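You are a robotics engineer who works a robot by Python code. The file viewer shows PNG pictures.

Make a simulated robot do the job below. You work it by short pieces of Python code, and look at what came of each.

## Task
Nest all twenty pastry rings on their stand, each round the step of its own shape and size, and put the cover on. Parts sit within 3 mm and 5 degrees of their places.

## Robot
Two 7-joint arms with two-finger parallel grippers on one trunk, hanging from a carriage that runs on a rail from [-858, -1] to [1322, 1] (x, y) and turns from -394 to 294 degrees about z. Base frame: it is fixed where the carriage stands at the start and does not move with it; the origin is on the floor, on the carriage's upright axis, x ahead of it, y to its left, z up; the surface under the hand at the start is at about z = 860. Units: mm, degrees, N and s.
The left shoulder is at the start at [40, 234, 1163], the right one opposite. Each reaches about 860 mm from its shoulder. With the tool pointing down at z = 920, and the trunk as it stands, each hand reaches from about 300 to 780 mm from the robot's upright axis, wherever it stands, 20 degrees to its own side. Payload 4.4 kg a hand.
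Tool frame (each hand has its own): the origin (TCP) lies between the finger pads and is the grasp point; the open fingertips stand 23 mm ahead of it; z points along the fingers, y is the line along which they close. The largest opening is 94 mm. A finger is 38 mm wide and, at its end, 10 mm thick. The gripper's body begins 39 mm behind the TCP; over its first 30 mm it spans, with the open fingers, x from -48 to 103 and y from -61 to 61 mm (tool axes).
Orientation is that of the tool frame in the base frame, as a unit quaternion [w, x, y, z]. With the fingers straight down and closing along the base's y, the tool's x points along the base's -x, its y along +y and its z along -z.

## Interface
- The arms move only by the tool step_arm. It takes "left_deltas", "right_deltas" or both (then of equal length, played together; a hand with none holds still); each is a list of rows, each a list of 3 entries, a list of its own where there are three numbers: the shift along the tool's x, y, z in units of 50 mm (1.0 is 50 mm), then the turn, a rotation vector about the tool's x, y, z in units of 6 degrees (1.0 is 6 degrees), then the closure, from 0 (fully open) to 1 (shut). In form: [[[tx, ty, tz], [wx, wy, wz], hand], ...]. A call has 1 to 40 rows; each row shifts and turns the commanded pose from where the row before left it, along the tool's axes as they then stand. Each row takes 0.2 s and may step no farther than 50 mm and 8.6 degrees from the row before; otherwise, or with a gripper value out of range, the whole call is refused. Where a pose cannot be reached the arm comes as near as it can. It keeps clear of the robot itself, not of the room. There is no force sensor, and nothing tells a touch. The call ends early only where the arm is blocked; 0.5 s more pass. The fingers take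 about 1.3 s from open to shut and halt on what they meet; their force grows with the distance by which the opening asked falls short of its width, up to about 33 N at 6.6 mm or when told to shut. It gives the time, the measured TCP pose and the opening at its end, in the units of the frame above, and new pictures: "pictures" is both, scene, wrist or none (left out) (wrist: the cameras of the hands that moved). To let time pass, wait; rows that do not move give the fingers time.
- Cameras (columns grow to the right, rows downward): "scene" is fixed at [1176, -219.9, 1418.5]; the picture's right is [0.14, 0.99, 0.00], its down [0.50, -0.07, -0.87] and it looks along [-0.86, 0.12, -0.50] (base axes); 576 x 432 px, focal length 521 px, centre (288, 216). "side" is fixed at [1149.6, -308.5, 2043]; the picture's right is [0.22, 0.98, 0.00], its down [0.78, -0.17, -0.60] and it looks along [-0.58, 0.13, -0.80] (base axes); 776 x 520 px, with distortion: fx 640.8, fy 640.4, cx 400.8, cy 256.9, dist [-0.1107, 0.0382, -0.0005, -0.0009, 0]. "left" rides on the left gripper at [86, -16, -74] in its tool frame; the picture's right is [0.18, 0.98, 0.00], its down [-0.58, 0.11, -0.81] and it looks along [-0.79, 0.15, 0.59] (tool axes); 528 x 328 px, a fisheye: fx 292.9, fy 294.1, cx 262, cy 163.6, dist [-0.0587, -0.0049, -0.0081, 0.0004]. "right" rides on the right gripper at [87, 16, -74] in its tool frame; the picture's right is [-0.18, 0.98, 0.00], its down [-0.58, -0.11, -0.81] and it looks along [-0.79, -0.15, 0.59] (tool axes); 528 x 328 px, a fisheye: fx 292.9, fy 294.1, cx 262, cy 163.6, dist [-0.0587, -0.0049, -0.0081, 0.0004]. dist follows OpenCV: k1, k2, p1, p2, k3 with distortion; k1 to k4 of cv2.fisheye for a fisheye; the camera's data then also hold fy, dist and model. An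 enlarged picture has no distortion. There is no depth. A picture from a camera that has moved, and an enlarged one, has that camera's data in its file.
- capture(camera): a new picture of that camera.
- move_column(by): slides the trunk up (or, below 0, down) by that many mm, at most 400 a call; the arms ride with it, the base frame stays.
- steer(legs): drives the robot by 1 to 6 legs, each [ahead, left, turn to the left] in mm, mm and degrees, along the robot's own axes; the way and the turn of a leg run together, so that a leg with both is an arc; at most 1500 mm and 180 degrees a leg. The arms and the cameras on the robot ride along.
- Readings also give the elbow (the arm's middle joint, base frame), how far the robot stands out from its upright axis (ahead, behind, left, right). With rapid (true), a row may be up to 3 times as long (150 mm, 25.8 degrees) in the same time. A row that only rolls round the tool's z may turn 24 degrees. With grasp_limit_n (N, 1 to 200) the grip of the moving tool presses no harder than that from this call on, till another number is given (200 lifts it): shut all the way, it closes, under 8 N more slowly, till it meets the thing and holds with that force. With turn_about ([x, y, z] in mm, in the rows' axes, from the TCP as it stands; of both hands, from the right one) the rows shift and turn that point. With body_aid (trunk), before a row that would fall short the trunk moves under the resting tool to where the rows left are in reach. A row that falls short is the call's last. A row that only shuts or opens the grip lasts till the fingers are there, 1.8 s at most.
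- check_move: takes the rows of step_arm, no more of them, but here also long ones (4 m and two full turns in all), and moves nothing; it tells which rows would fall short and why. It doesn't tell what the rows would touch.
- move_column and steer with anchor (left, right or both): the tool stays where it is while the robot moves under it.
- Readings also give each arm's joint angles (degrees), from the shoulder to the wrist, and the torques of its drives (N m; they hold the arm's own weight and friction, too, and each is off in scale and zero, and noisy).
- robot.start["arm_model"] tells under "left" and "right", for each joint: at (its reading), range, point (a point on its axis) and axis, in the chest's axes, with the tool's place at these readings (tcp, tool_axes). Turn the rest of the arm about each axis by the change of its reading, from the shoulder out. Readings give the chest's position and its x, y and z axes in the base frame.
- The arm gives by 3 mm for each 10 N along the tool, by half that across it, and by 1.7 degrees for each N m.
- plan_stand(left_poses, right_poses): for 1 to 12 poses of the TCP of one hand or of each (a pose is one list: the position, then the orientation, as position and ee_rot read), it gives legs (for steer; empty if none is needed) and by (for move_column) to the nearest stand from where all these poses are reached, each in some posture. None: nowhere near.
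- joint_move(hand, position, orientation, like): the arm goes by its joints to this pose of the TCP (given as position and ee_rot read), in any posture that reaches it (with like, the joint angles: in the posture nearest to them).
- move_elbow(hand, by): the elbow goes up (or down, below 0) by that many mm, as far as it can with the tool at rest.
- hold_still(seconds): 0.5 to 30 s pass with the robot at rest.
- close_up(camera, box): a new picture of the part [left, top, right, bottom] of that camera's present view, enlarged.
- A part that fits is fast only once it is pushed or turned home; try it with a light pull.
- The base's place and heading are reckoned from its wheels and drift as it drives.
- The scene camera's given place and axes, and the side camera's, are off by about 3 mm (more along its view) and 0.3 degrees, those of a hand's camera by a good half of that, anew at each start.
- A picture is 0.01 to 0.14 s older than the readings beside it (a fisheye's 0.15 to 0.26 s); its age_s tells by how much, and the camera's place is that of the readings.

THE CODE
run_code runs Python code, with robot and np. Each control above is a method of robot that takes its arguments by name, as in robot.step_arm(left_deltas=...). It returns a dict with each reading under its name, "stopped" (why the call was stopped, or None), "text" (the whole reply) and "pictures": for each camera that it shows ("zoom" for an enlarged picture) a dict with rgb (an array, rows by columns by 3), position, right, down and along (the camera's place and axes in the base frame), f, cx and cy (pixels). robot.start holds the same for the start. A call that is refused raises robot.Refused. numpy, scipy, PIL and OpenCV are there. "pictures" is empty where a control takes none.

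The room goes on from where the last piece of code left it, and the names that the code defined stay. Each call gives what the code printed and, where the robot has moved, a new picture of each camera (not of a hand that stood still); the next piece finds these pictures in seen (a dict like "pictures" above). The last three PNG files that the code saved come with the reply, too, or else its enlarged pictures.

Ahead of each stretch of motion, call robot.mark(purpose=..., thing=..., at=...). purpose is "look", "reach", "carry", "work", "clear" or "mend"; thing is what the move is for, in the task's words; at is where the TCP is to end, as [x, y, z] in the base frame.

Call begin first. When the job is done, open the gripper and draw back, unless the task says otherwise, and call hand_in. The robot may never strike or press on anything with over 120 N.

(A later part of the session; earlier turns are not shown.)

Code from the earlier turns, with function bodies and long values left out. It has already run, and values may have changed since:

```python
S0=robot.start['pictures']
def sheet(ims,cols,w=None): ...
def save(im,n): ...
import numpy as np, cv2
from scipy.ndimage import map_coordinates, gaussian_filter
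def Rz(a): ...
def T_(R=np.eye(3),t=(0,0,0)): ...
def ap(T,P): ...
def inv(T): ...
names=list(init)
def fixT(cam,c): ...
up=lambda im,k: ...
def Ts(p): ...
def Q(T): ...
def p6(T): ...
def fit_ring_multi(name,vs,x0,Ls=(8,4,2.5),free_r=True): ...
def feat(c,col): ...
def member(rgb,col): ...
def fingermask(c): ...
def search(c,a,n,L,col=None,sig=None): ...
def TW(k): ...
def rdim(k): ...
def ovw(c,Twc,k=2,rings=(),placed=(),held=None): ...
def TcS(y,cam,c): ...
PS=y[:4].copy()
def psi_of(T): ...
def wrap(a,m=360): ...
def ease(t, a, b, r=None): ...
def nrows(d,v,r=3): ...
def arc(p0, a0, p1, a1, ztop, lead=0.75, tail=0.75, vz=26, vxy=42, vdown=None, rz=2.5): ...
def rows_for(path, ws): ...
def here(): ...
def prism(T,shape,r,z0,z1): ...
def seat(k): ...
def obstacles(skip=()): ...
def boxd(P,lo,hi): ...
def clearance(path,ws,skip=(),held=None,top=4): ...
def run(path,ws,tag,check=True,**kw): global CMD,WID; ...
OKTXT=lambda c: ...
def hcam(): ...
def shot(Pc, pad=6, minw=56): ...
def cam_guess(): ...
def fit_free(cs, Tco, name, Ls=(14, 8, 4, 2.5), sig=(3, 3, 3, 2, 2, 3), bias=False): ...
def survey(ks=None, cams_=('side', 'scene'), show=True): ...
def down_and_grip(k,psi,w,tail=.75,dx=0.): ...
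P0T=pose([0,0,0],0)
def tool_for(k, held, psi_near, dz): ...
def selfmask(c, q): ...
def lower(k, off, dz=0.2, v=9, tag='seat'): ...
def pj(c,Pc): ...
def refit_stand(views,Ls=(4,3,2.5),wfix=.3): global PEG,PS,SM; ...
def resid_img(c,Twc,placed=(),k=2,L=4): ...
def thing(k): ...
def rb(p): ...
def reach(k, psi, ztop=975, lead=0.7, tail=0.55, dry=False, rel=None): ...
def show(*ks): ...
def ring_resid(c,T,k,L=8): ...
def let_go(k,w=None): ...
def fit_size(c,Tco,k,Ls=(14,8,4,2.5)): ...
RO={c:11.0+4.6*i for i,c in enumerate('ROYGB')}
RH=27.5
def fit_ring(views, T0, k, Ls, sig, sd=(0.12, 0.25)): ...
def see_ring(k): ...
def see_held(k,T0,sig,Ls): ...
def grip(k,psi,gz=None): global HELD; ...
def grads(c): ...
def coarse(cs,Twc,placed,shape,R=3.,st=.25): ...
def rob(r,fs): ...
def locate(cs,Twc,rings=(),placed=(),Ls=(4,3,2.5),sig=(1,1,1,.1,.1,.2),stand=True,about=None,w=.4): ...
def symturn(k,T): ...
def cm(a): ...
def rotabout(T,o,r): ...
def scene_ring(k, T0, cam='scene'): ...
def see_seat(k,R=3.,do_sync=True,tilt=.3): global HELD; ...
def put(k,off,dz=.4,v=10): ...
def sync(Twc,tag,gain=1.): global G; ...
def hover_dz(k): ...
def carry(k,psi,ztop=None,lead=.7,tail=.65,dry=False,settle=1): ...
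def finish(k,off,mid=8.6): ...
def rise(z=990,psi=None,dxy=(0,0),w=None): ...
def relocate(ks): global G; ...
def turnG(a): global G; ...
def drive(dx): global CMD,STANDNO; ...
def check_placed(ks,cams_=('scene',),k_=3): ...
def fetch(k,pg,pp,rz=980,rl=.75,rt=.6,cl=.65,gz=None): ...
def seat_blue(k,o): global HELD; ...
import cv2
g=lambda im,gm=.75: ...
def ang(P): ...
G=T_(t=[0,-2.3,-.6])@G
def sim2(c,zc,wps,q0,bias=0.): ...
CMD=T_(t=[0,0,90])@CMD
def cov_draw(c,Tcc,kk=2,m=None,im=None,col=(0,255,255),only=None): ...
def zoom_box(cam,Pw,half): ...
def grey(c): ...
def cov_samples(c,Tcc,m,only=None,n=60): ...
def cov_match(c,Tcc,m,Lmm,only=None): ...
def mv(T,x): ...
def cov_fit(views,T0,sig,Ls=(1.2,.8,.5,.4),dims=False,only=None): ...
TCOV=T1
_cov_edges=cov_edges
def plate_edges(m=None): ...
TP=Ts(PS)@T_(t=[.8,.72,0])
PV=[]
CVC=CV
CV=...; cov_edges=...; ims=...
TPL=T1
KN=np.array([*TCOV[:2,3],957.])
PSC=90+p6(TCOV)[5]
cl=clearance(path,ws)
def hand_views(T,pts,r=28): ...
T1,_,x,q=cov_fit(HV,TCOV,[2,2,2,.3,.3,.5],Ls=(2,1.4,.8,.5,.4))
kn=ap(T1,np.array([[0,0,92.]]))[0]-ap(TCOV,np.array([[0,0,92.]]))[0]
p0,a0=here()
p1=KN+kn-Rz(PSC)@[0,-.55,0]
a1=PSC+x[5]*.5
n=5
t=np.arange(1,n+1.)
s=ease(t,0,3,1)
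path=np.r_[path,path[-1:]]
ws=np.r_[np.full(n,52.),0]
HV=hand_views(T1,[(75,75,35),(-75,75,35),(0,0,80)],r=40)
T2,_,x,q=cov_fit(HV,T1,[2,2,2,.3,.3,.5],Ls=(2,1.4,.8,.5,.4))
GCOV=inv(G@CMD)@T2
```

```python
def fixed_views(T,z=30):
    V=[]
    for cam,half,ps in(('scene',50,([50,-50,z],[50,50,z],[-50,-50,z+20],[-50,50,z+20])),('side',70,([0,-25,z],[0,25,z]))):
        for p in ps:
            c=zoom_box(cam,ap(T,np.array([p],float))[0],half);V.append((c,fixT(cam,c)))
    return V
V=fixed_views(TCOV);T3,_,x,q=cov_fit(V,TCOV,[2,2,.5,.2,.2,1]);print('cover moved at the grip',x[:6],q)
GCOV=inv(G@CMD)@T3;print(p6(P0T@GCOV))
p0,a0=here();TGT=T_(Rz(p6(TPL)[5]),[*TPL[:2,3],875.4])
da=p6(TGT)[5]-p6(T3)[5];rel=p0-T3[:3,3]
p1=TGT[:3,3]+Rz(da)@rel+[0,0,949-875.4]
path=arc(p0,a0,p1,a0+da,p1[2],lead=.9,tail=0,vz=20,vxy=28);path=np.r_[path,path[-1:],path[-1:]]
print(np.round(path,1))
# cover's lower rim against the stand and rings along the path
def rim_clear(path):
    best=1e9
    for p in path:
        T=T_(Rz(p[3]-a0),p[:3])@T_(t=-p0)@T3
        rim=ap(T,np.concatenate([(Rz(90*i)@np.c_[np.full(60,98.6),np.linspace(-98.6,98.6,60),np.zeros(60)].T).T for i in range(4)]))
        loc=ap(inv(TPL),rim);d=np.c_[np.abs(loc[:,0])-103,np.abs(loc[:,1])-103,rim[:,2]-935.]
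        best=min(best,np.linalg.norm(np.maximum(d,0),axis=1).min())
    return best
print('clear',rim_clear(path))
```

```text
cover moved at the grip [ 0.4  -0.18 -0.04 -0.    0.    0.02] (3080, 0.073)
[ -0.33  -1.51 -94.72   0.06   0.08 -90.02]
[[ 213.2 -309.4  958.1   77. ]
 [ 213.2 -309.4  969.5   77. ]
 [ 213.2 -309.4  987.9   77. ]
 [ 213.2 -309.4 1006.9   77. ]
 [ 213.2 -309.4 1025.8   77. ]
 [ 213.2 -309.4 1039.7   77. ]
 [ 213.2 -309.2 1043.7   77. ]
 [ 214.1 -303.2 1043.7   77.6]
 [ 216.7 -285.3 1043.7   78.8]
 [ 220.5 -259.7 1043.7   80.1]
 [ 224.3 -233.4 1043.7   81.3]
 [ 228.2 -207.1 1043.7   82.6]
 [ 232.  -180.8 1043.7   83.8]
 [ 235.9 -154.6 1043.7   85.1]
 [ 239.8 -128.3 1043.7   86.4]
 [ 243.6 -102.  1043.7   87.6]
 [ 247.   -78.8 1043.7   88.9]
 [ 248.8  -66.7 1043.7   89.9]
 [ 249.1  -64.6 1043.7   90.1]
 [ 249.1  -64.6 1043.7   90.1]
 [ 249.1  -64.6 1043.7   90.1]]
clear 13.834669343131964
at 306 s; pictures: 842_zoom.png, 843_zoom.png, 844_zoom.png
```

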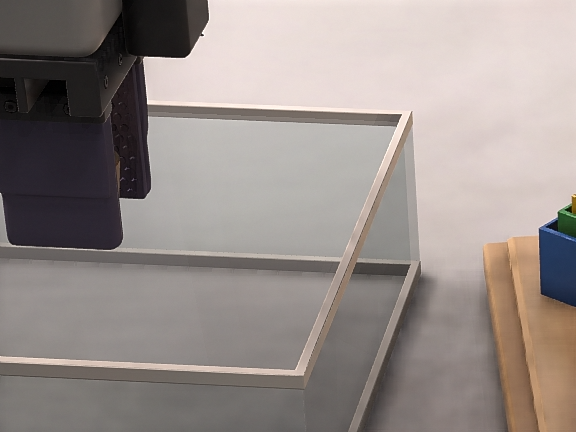

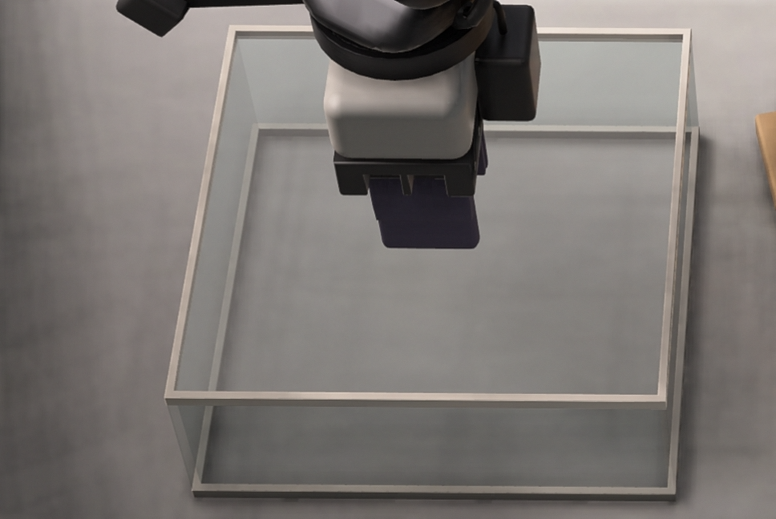

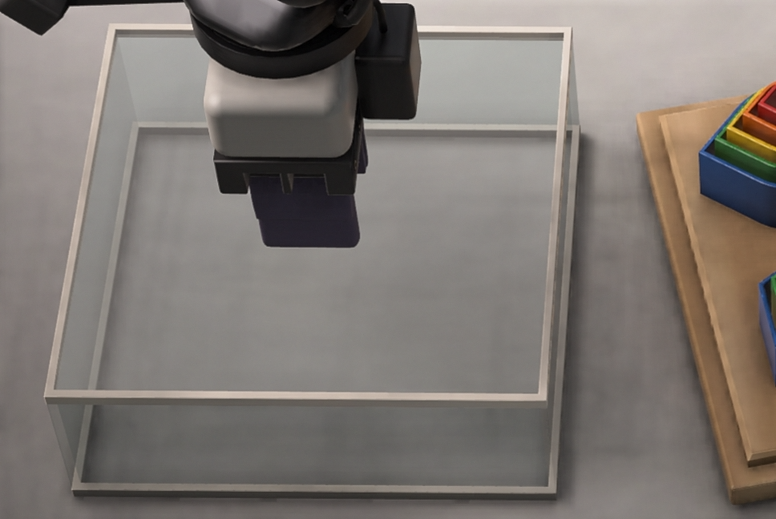

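```python
robot.mark(purpose='carry',thing='cover',at=rb(p1-[0,0,949-875.4]))
run(path[:7],np.zeros(7),'lift cover')
ONTABLE=False
def cov_coarse(V,T0,R=(4,4,5),step=.8):
    # translation search: summed edge strength across the model's edges
    best=[];S=[]
    for c,Tw in V:
        g_=grey(c);gy,gx=np.gradient(g_);Tcc=inv(Tw)@T0;E=cov_edges();P=[];N=[]
        for j,s,u,nv,_ in cov_samples(c,Tcc,CV,n=24):
            a,b=E[j][:2];P.append(ap(T0,a+(b-a)*s[:,None]));N.append(nv)
        if P: S.append((c,inv(Tw),gaussian_filter(gx,.8),gaussian_filter(gy,.8),np.concatenate(P),np.concatenate(N)))
    ds=np.stack(np.meshgrid(*[np.arange(-r,r+.01,step) for r in R],indexing='ij'),-1).reshape(-1,3);sc=np.zeros(len(ds))
    for c,Ti,gx,gy,P,N in S:
        u=pj(c,ap(Ti,(P[None]+ds[:,None]).reshape(-1,3)));co=[u[:,1],u[:,0]]
        v=map_coordinates(gx,co,order=1).reshape(len(ds),-1)*N[:,0]+map_coordinates(gy,co,order=1).reshape(len(ds),-1)*N[:,1]
        sc+=np.minimum(np.abs(v),.06).sum(1)
    return ds[sc.argmax()]
def see_cover(R=(4,4,5)):
    global TC_,VC_
    T0=G@CMD@GCOV;VC_=V=fixed_views(T0);d=cov_coarse(V,T0,R)
    T,_,x,q=cov_fit(V,T_(t=d)@T0,[2,2,2,1.5,1.5,1.5],Ls=(2.5,1.8,1.2,.8,.5,.4))
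    print('cover: coarse',d,'vs command',T[:3,3]-T0[:3,3],q,'pose',p6(T),'to target',p6(inv(TGT)@T));TC_=T
    return T,q
T,q=see_cover()
ok=q[1]<.15 and np.abs(p6(T)[3:5]).max()<2.5 and T[2,3]>943
if ok:
    run(path[7:],np.zeros(len(path)-7),'carry cover')
    T,q=see_cover()
save(sheet([cov_draw(c,inv(Tw)@T,2) for c,Tw in VC_[:2]],2,900),'a');save(cov_draw(VC_[4][0],inv(VC_[4][1])@T,2),'b')
```

```text
lift cover t=308.0 stop: None [215.8, -309.1, 1042.4] [-0.004, -0.622, 0.783, -0.001] w 27.7 q [-15  80 -84 127 -12 -47  59] el [377.8, -450.9, 1445.5]
   reading-cmd (base) [-2.1   1.33  3.93] rot(tool) [-0.2   0.43  0.16] rows 7
cover: coarse [-0.8  1.6  0.6] vs command [-0.06  1.78  0.89] (3405, 0.077) pose [ 214.53 -308.06  949.85   -0.04    0.04  -13.02] to target [ -36.32 -243.06   74.45   -0.04    0.04  -13.08]
carry cover t=310.9 stop: None [251.2, -66.3, 1039.3] [-0.004, -0.705, 0.709, 0.002] w 27.7 q [ 12  54 -81 129  21 -77  29] el [394.8, -343.2, 1300.6]
   reading-cmd (base) [-2.39 -0.45  0.79] rot(tool) [-0.49  0.16  0.46] rows 14
cover: coarse [-0.   0.8 -1.8] vs command [-0.36  0.95 -1.59] (2953, 0.085) pose [250.28 -64.02 947.41   0.28   0.3   -0.57] to target [-0.35  0.95 72.01  0.29  0.3  -0.62]
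at 311 s; pictures: scene, right, side, a.png, b.png
```

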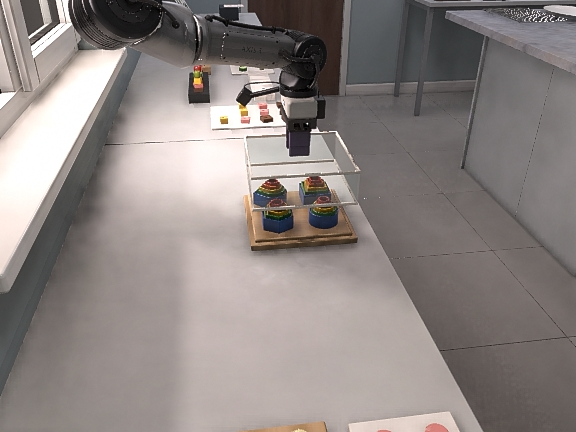

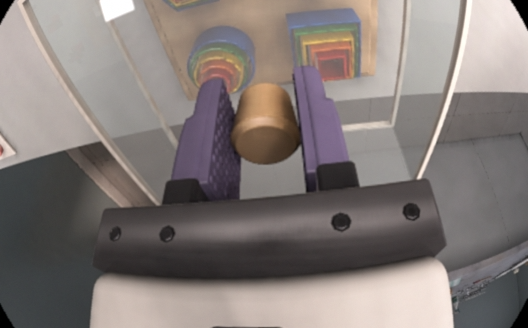

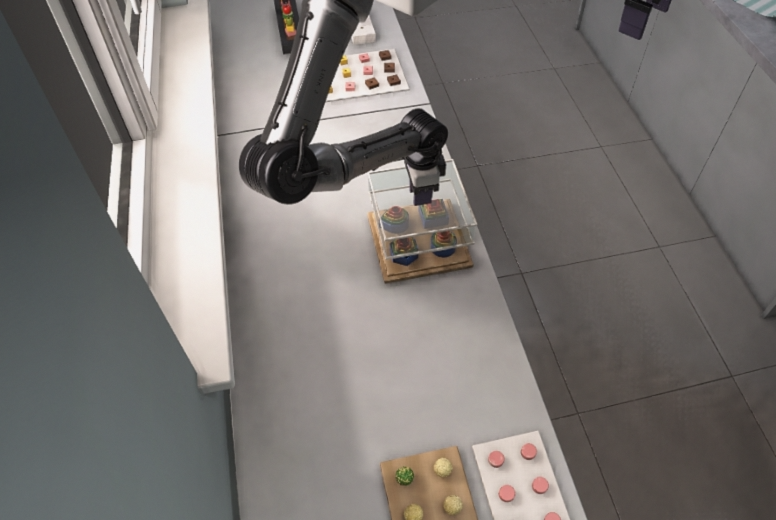

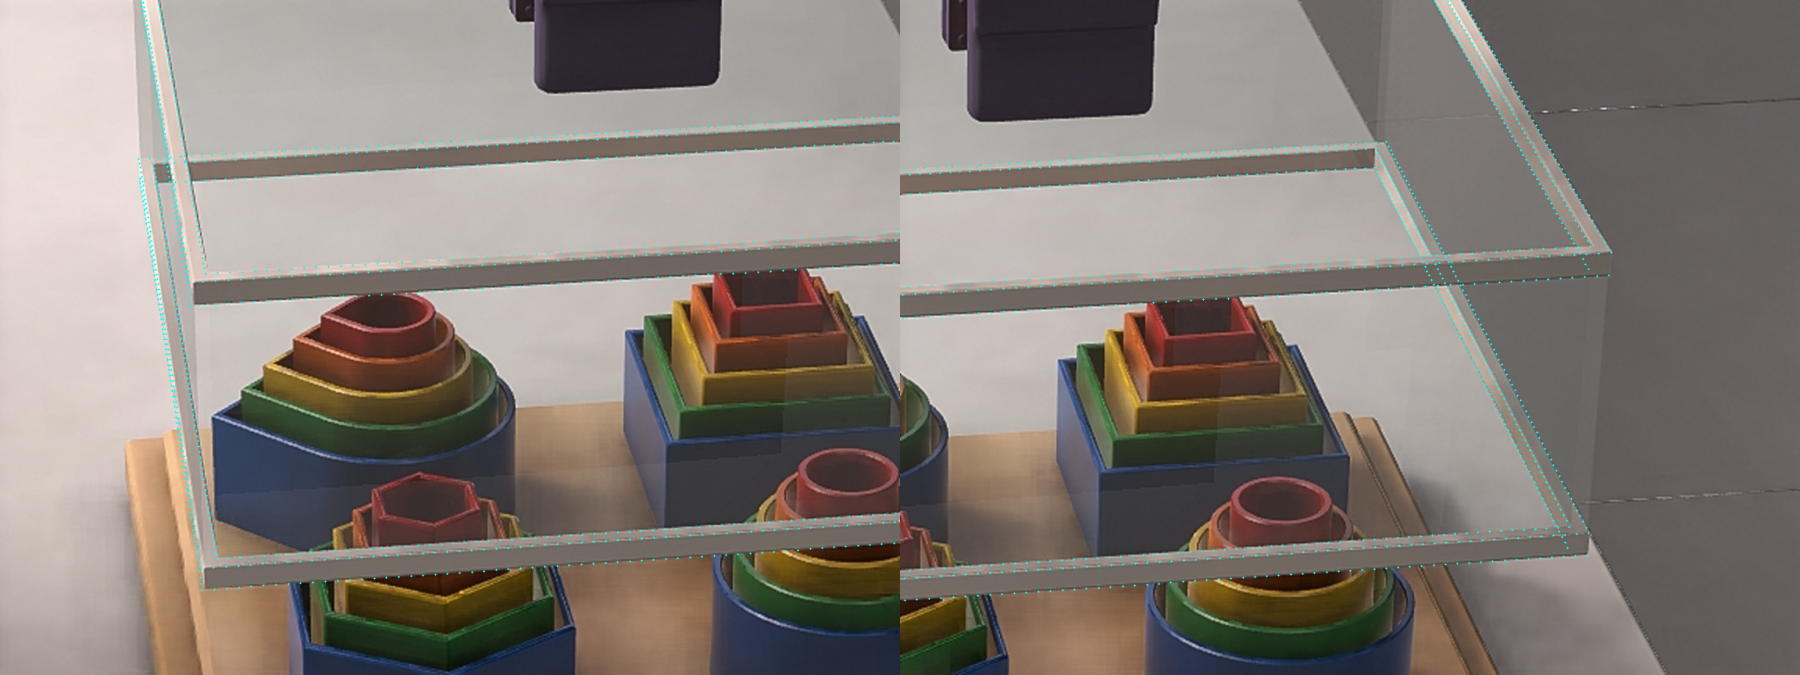

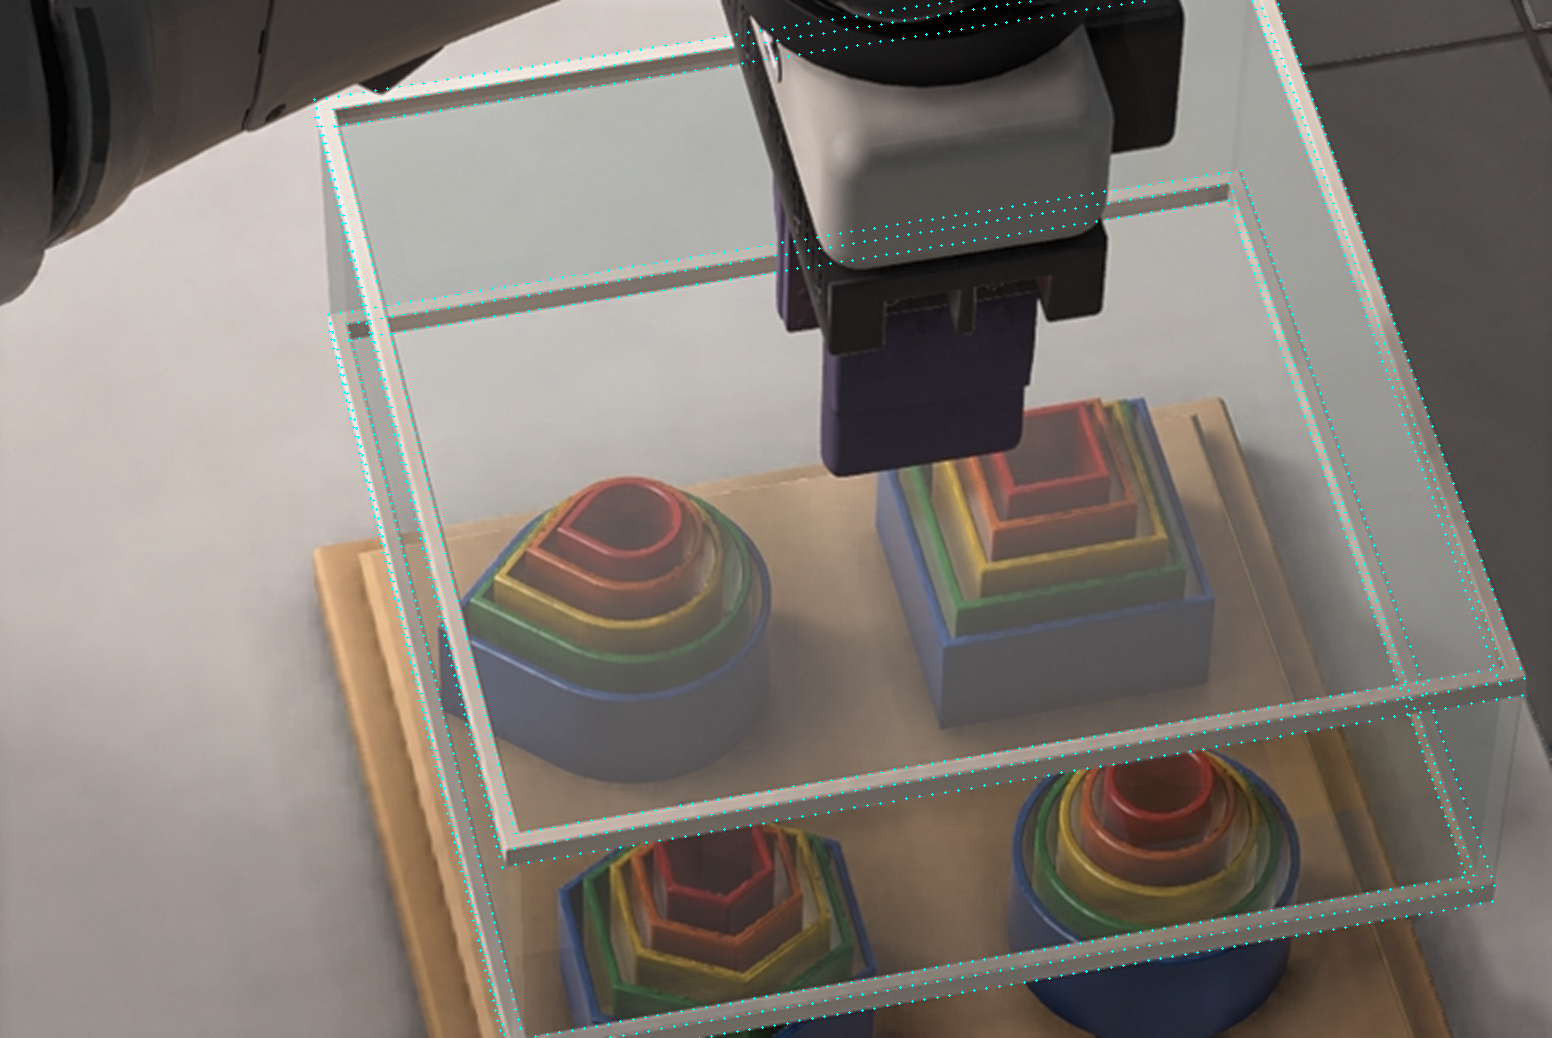

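```python
def lower_cover(dz,v,gain=1.,tag='lower cover'):
    o=p6(inv(TGT)@TC_);p0,a0=here();H=o[2]-dz;d=-(TGT[:3,:3]@np.r_[o[:2],0])*gain;da=-o[5]*gain
    n=int(np.ceil(nrows(H,v,2)));t=np.arange(1,n+1.);s=ease(t,0,min(3,n-1),1)
    path=np.c_[p0[0]+d[0]*s,p0[1]+d[1]*s,p0[2]-H*ease(t,0,n,2),a0+da*s];path=np.r_[path,path[-1:]]
    return run(path,np.zeros(len(path)),tag)
GCOV=inv(G@CMD)@TC_
lower_cover(12,14)
T,q=see_cover(R=(3.2,3.2,4))
save(sheet([cov_draw(c,inv(Tw)@T,2) for c,Tw in VC_[:2]],2,900),'a');save(cov_draw(VC_[4][0],inv(VC_[4][1])@T,2),'b')
```

```text
lower cover t=312.7 stop: None [252.7, -66.4, 979.4] [0.005, 0.71, -0.704, -0.001] w 27.7 q [ 11  50 -82 118  19 -70  26] el [379.8, -331.8, 1282.3]
   reading-cmd (base) [-1.24  0.4   0.9 ] rot(tool) [-0.49  0.32  0.26] rows 8
cover: coarse [-0.   0.8 -0. ] vs command [-0.08  0.6   0.04] (2833, 0.088) pose [250.55 -64.36 887.44   0.12   0.28   0.56] to target [-0.09  0.61 12.04  0.12  0.28  0.51]
at 313 s; pictures: scene, right, side, a.png, b.png
```

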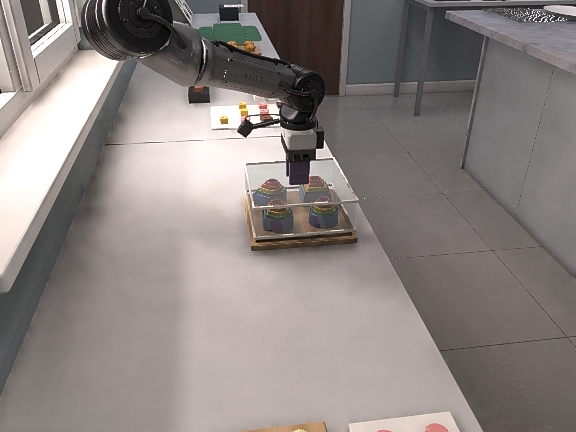

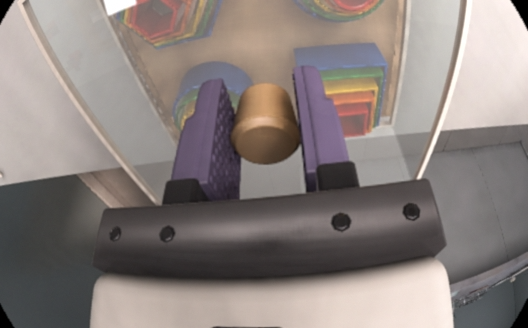

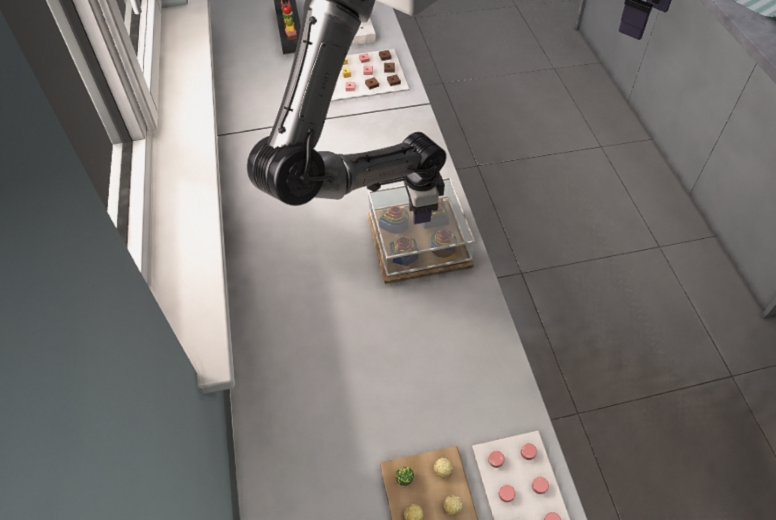

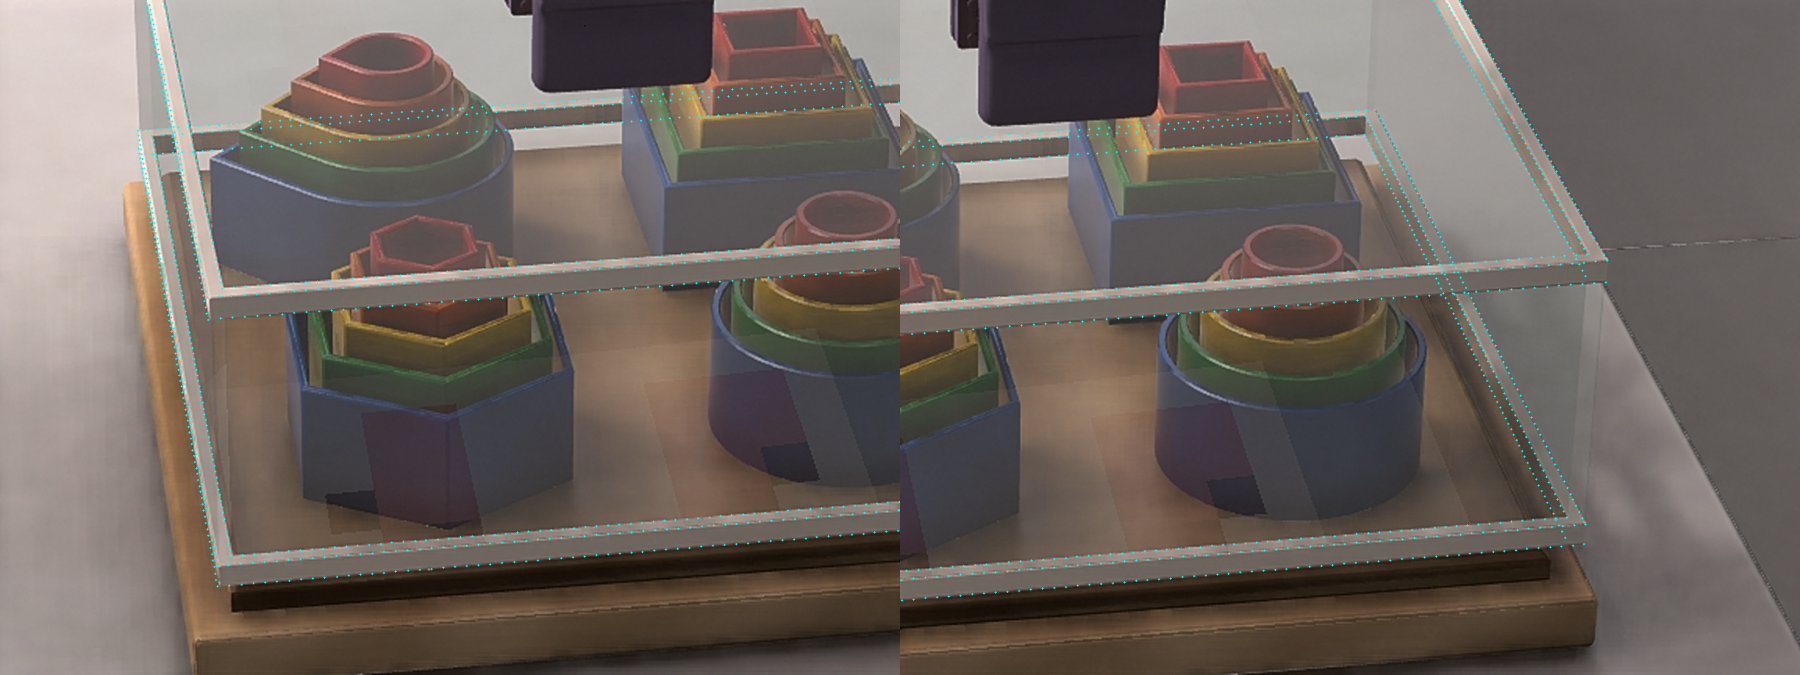

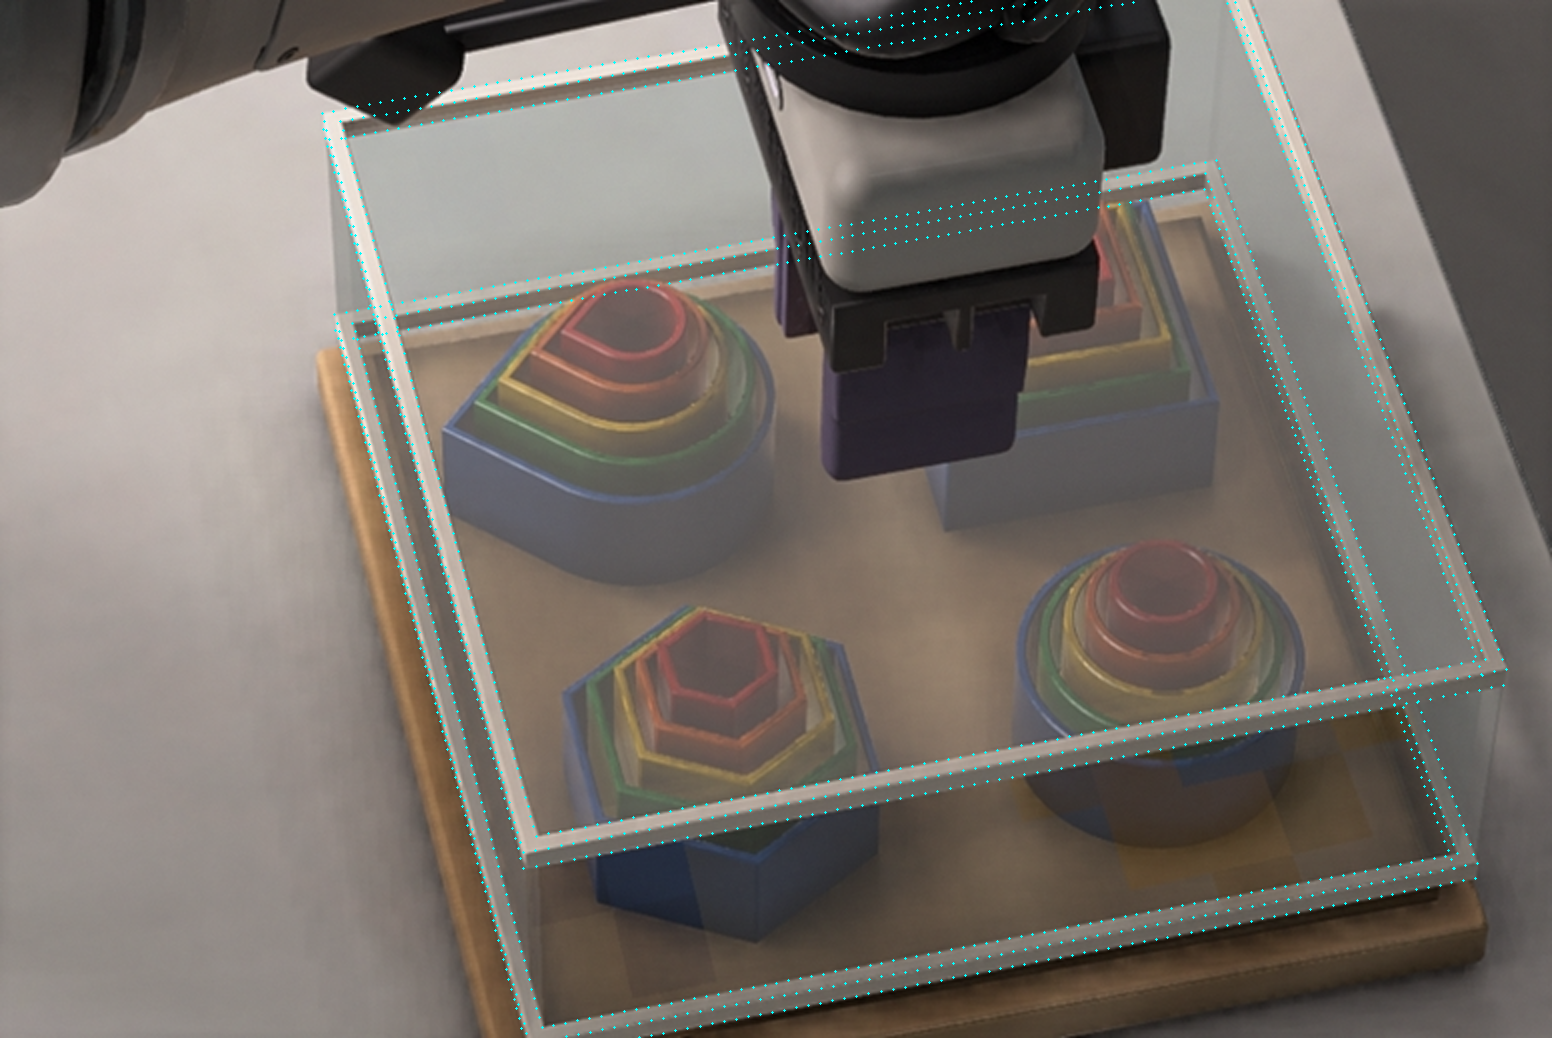

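```python
GCOV=inv(G@CMD)@TC_
lower_cover(-2,5,gain=.6,tag='seat cover')
ONTABLE=True
T,q=see_cover(R=(2.4,2.4,4.8))
save(sheet([cov_draw(c,inv(Tw)@T,2) for c,Tw in VC_[:2]],2,900),'a');save(up(VC_[4][0]['rgb'],2),'b')
```

```text
seat cover t=313.9 stop: None [251.7, -66.9, 968.3] [0.002, 0.708, -0.706, -0.001] w 27.7 q [ 10  50 -82 116  18 -68  26] el [375.2, -331.3, 1279.0]
   reading-cmd (base) [-2.3   0.27  3.84] rot(tool) [-0.24  0.08  0.28] rows 6
cover: coarse [-0.8  0.   2.4] vs command [ 0.61 -0.33  3.23] (2382, 0.085) pose [251.22 -65.07 876.63   0.04   0.06   0.02] to target [ 0.58 -0.1   1.23  0.04  0.06 -0.03]
at 314 s; pictures: scene, right, side, a.png, b.png
```

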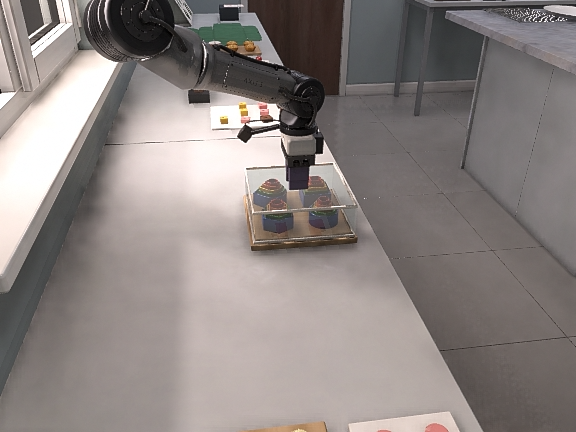

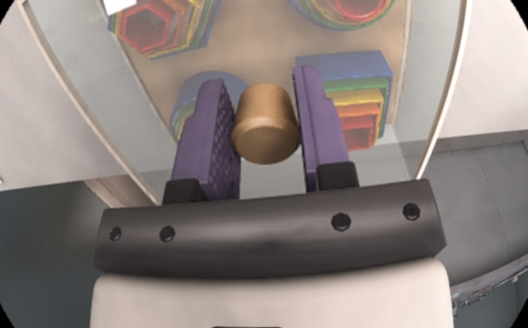

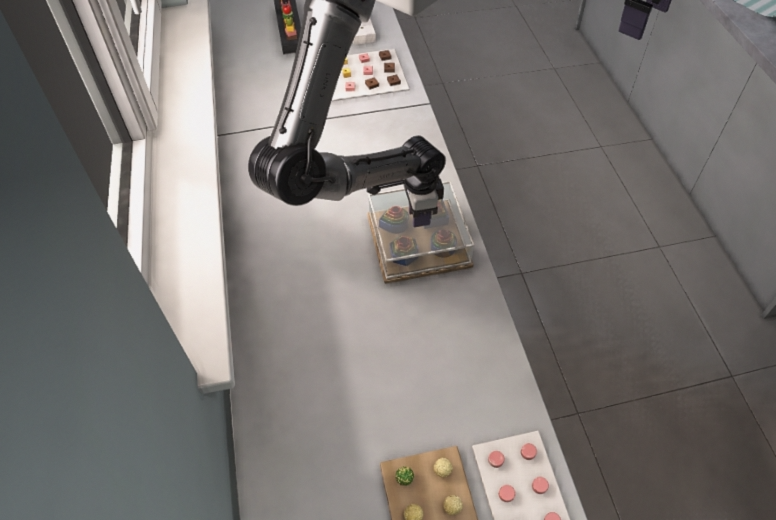

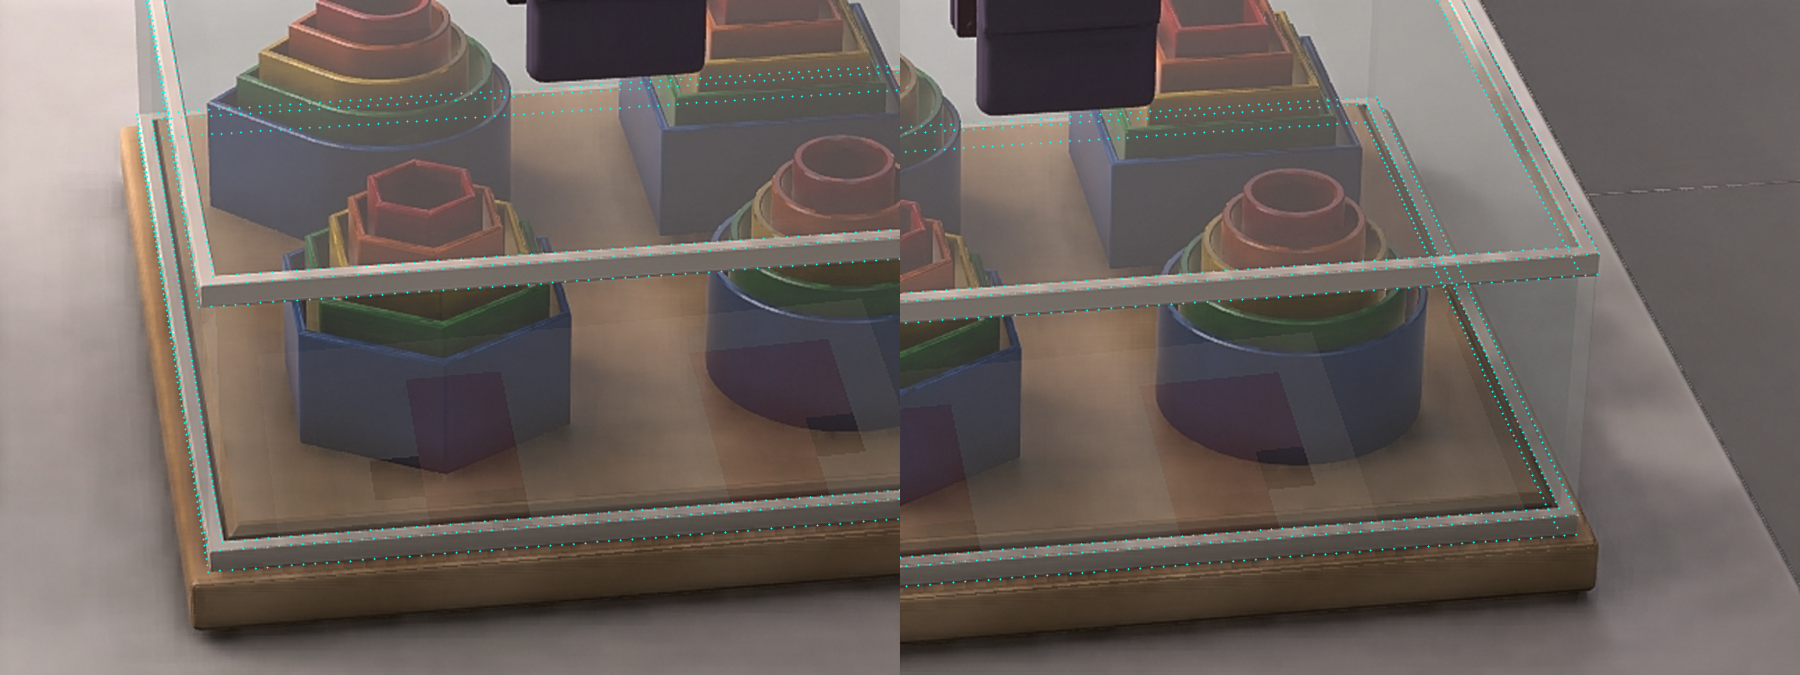

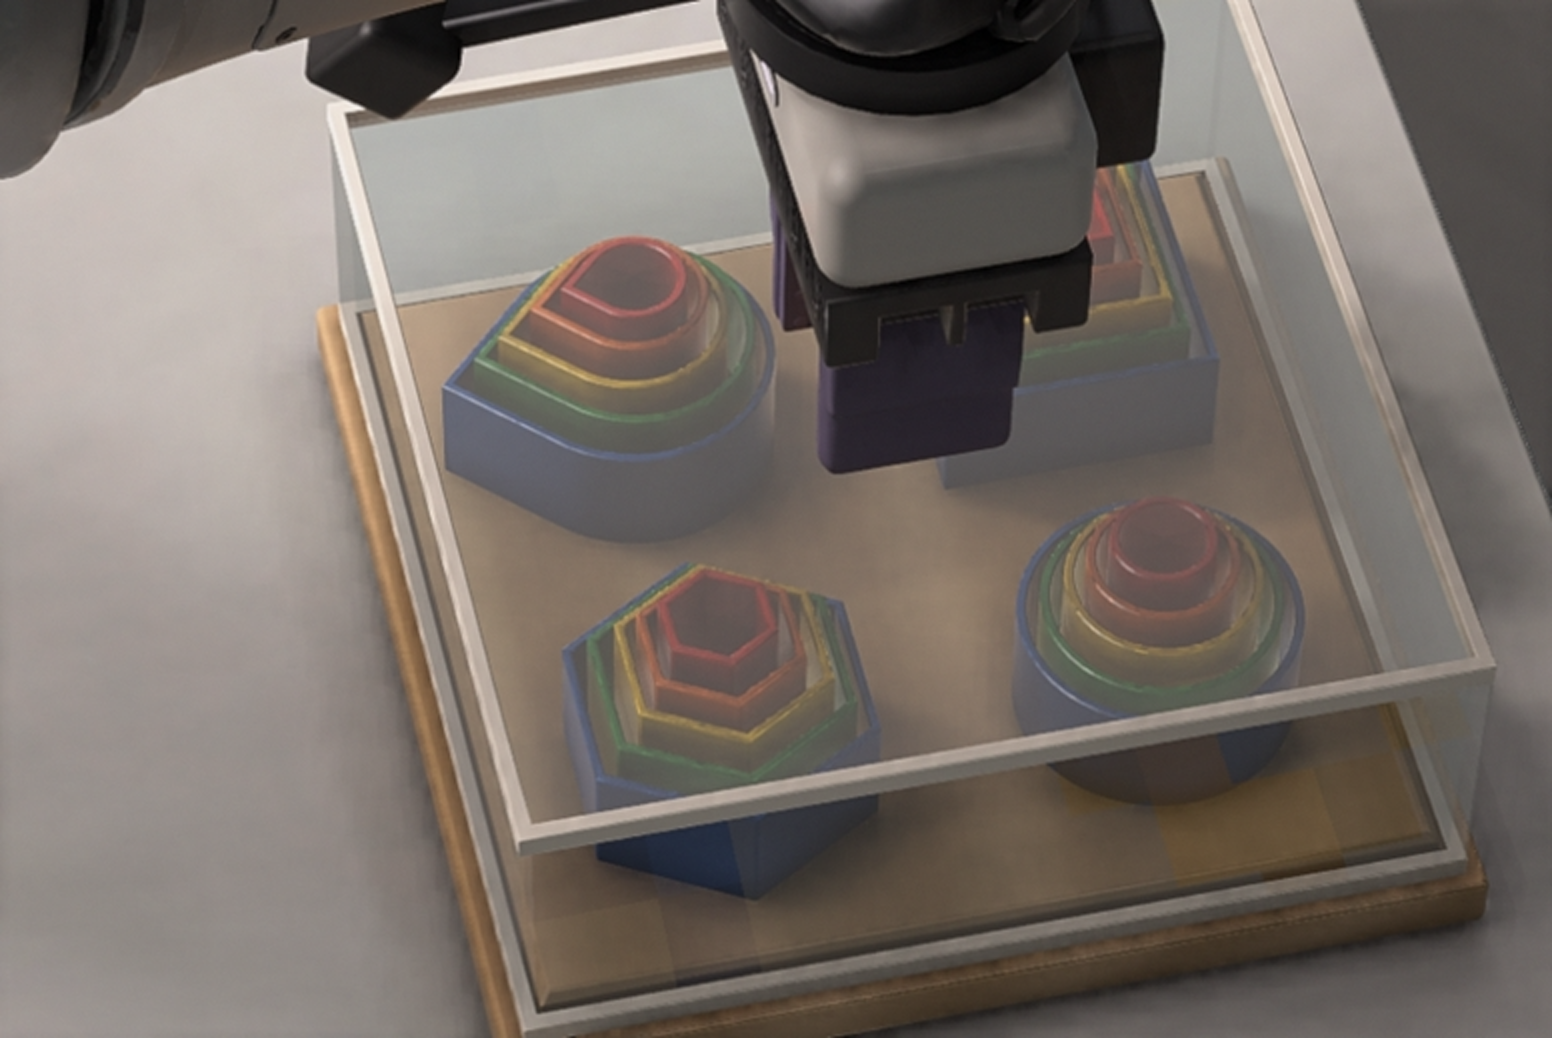

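```python
p0,a0=here();p1=p0+[25,0,115]
robot.mark(purpose='clear',thing='cover',at=rb(p1))
run(np.array([[*p0,a0]]),[56.],'open cover',check=False)
path=arc(p0,a0,p1,a0,p1[2],lead=.6,tail=0);print(np.round(path,1))
run(path,np.full(len(path),94.),'draw back')
V=fixed_views(TC_);T,_,x,q=cov_fit(V,TC_,[2,2,2,1,1,1]);print('cover now',p6(T),'to target',p6(inv(TGT)@T),q)
ims=[]
for cam,half in(('scene',66),('side',80)):
    c=zoom_box(cam,TPL[:3,3]+[0,0,25],half);im=up(c['rgb'],3).copy();Tw=fixT(cam,c)
    for kk in names:
        u=pj(c,ap(inv(Tw)@seat(kk),prism(np.eye(4),kk[2:],RO[kk[0]],RH,RH)))*3+1
        for p in u[::4]: cv2.circle(im,(int(round(p[0])),int(round(p[1]))),2,(255,255,255),-1)
    ims.append(im)
save(ims[0],'a');save(ims[1][:,250:-250],'b')
save(sheet([S0['side']['rgb'],robot.capture(camera='side')['pictures']['side']['rgb']],2,900),'c')
```

```text
open cover t=314.9 stop: None [250.3, -66.9, 967.3] [0.002, 0.709, -0.705, -0.002] w 55.3 q [ 10  50 -82 115  18 -68  26] el [373.6, -329.7, 1276.1]
   reading-cmd (base) [-3.7   0.27  2.84] rot(tool) [-0.32 -0.    0.12] rows 1
[[ 249.5  -66.   972.7   90.4]
 [ 249.5  -66.   989.1   90.4]
 [ 249.5  -66.  1014.3   90.4]
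 [ 249.5  -66.  1040.    90.4]
 [ 252.8  -66.  1065.3   90.4]
 [ 268.7  -66.  1081.6   90.4]
 [ 274.5  -66.  1084.7   90.4]]
draw back t=316.7 stop: None [276.5, -67.1, 1079.9] [0.002, 0.709, -0.705, -0.003] w 93.7 q [ 16  59 -78 135  26 -79  27] el [409.5, -354.3, 1329.1]
   reading-cmd (base) [-2.5   0.04  0.44] rot(tool) [-0.4  -0.08  0.12] rows 7
cover now [251.59 -65.15 876.66  -0.03   0.06   0.06] to target [ 0.95 -0.17  1.26 -0.03  0.06  0.  ] (2453, 0.085)
at 317 s; pictures: scene, right, side, a.png, b.png, c.png
```

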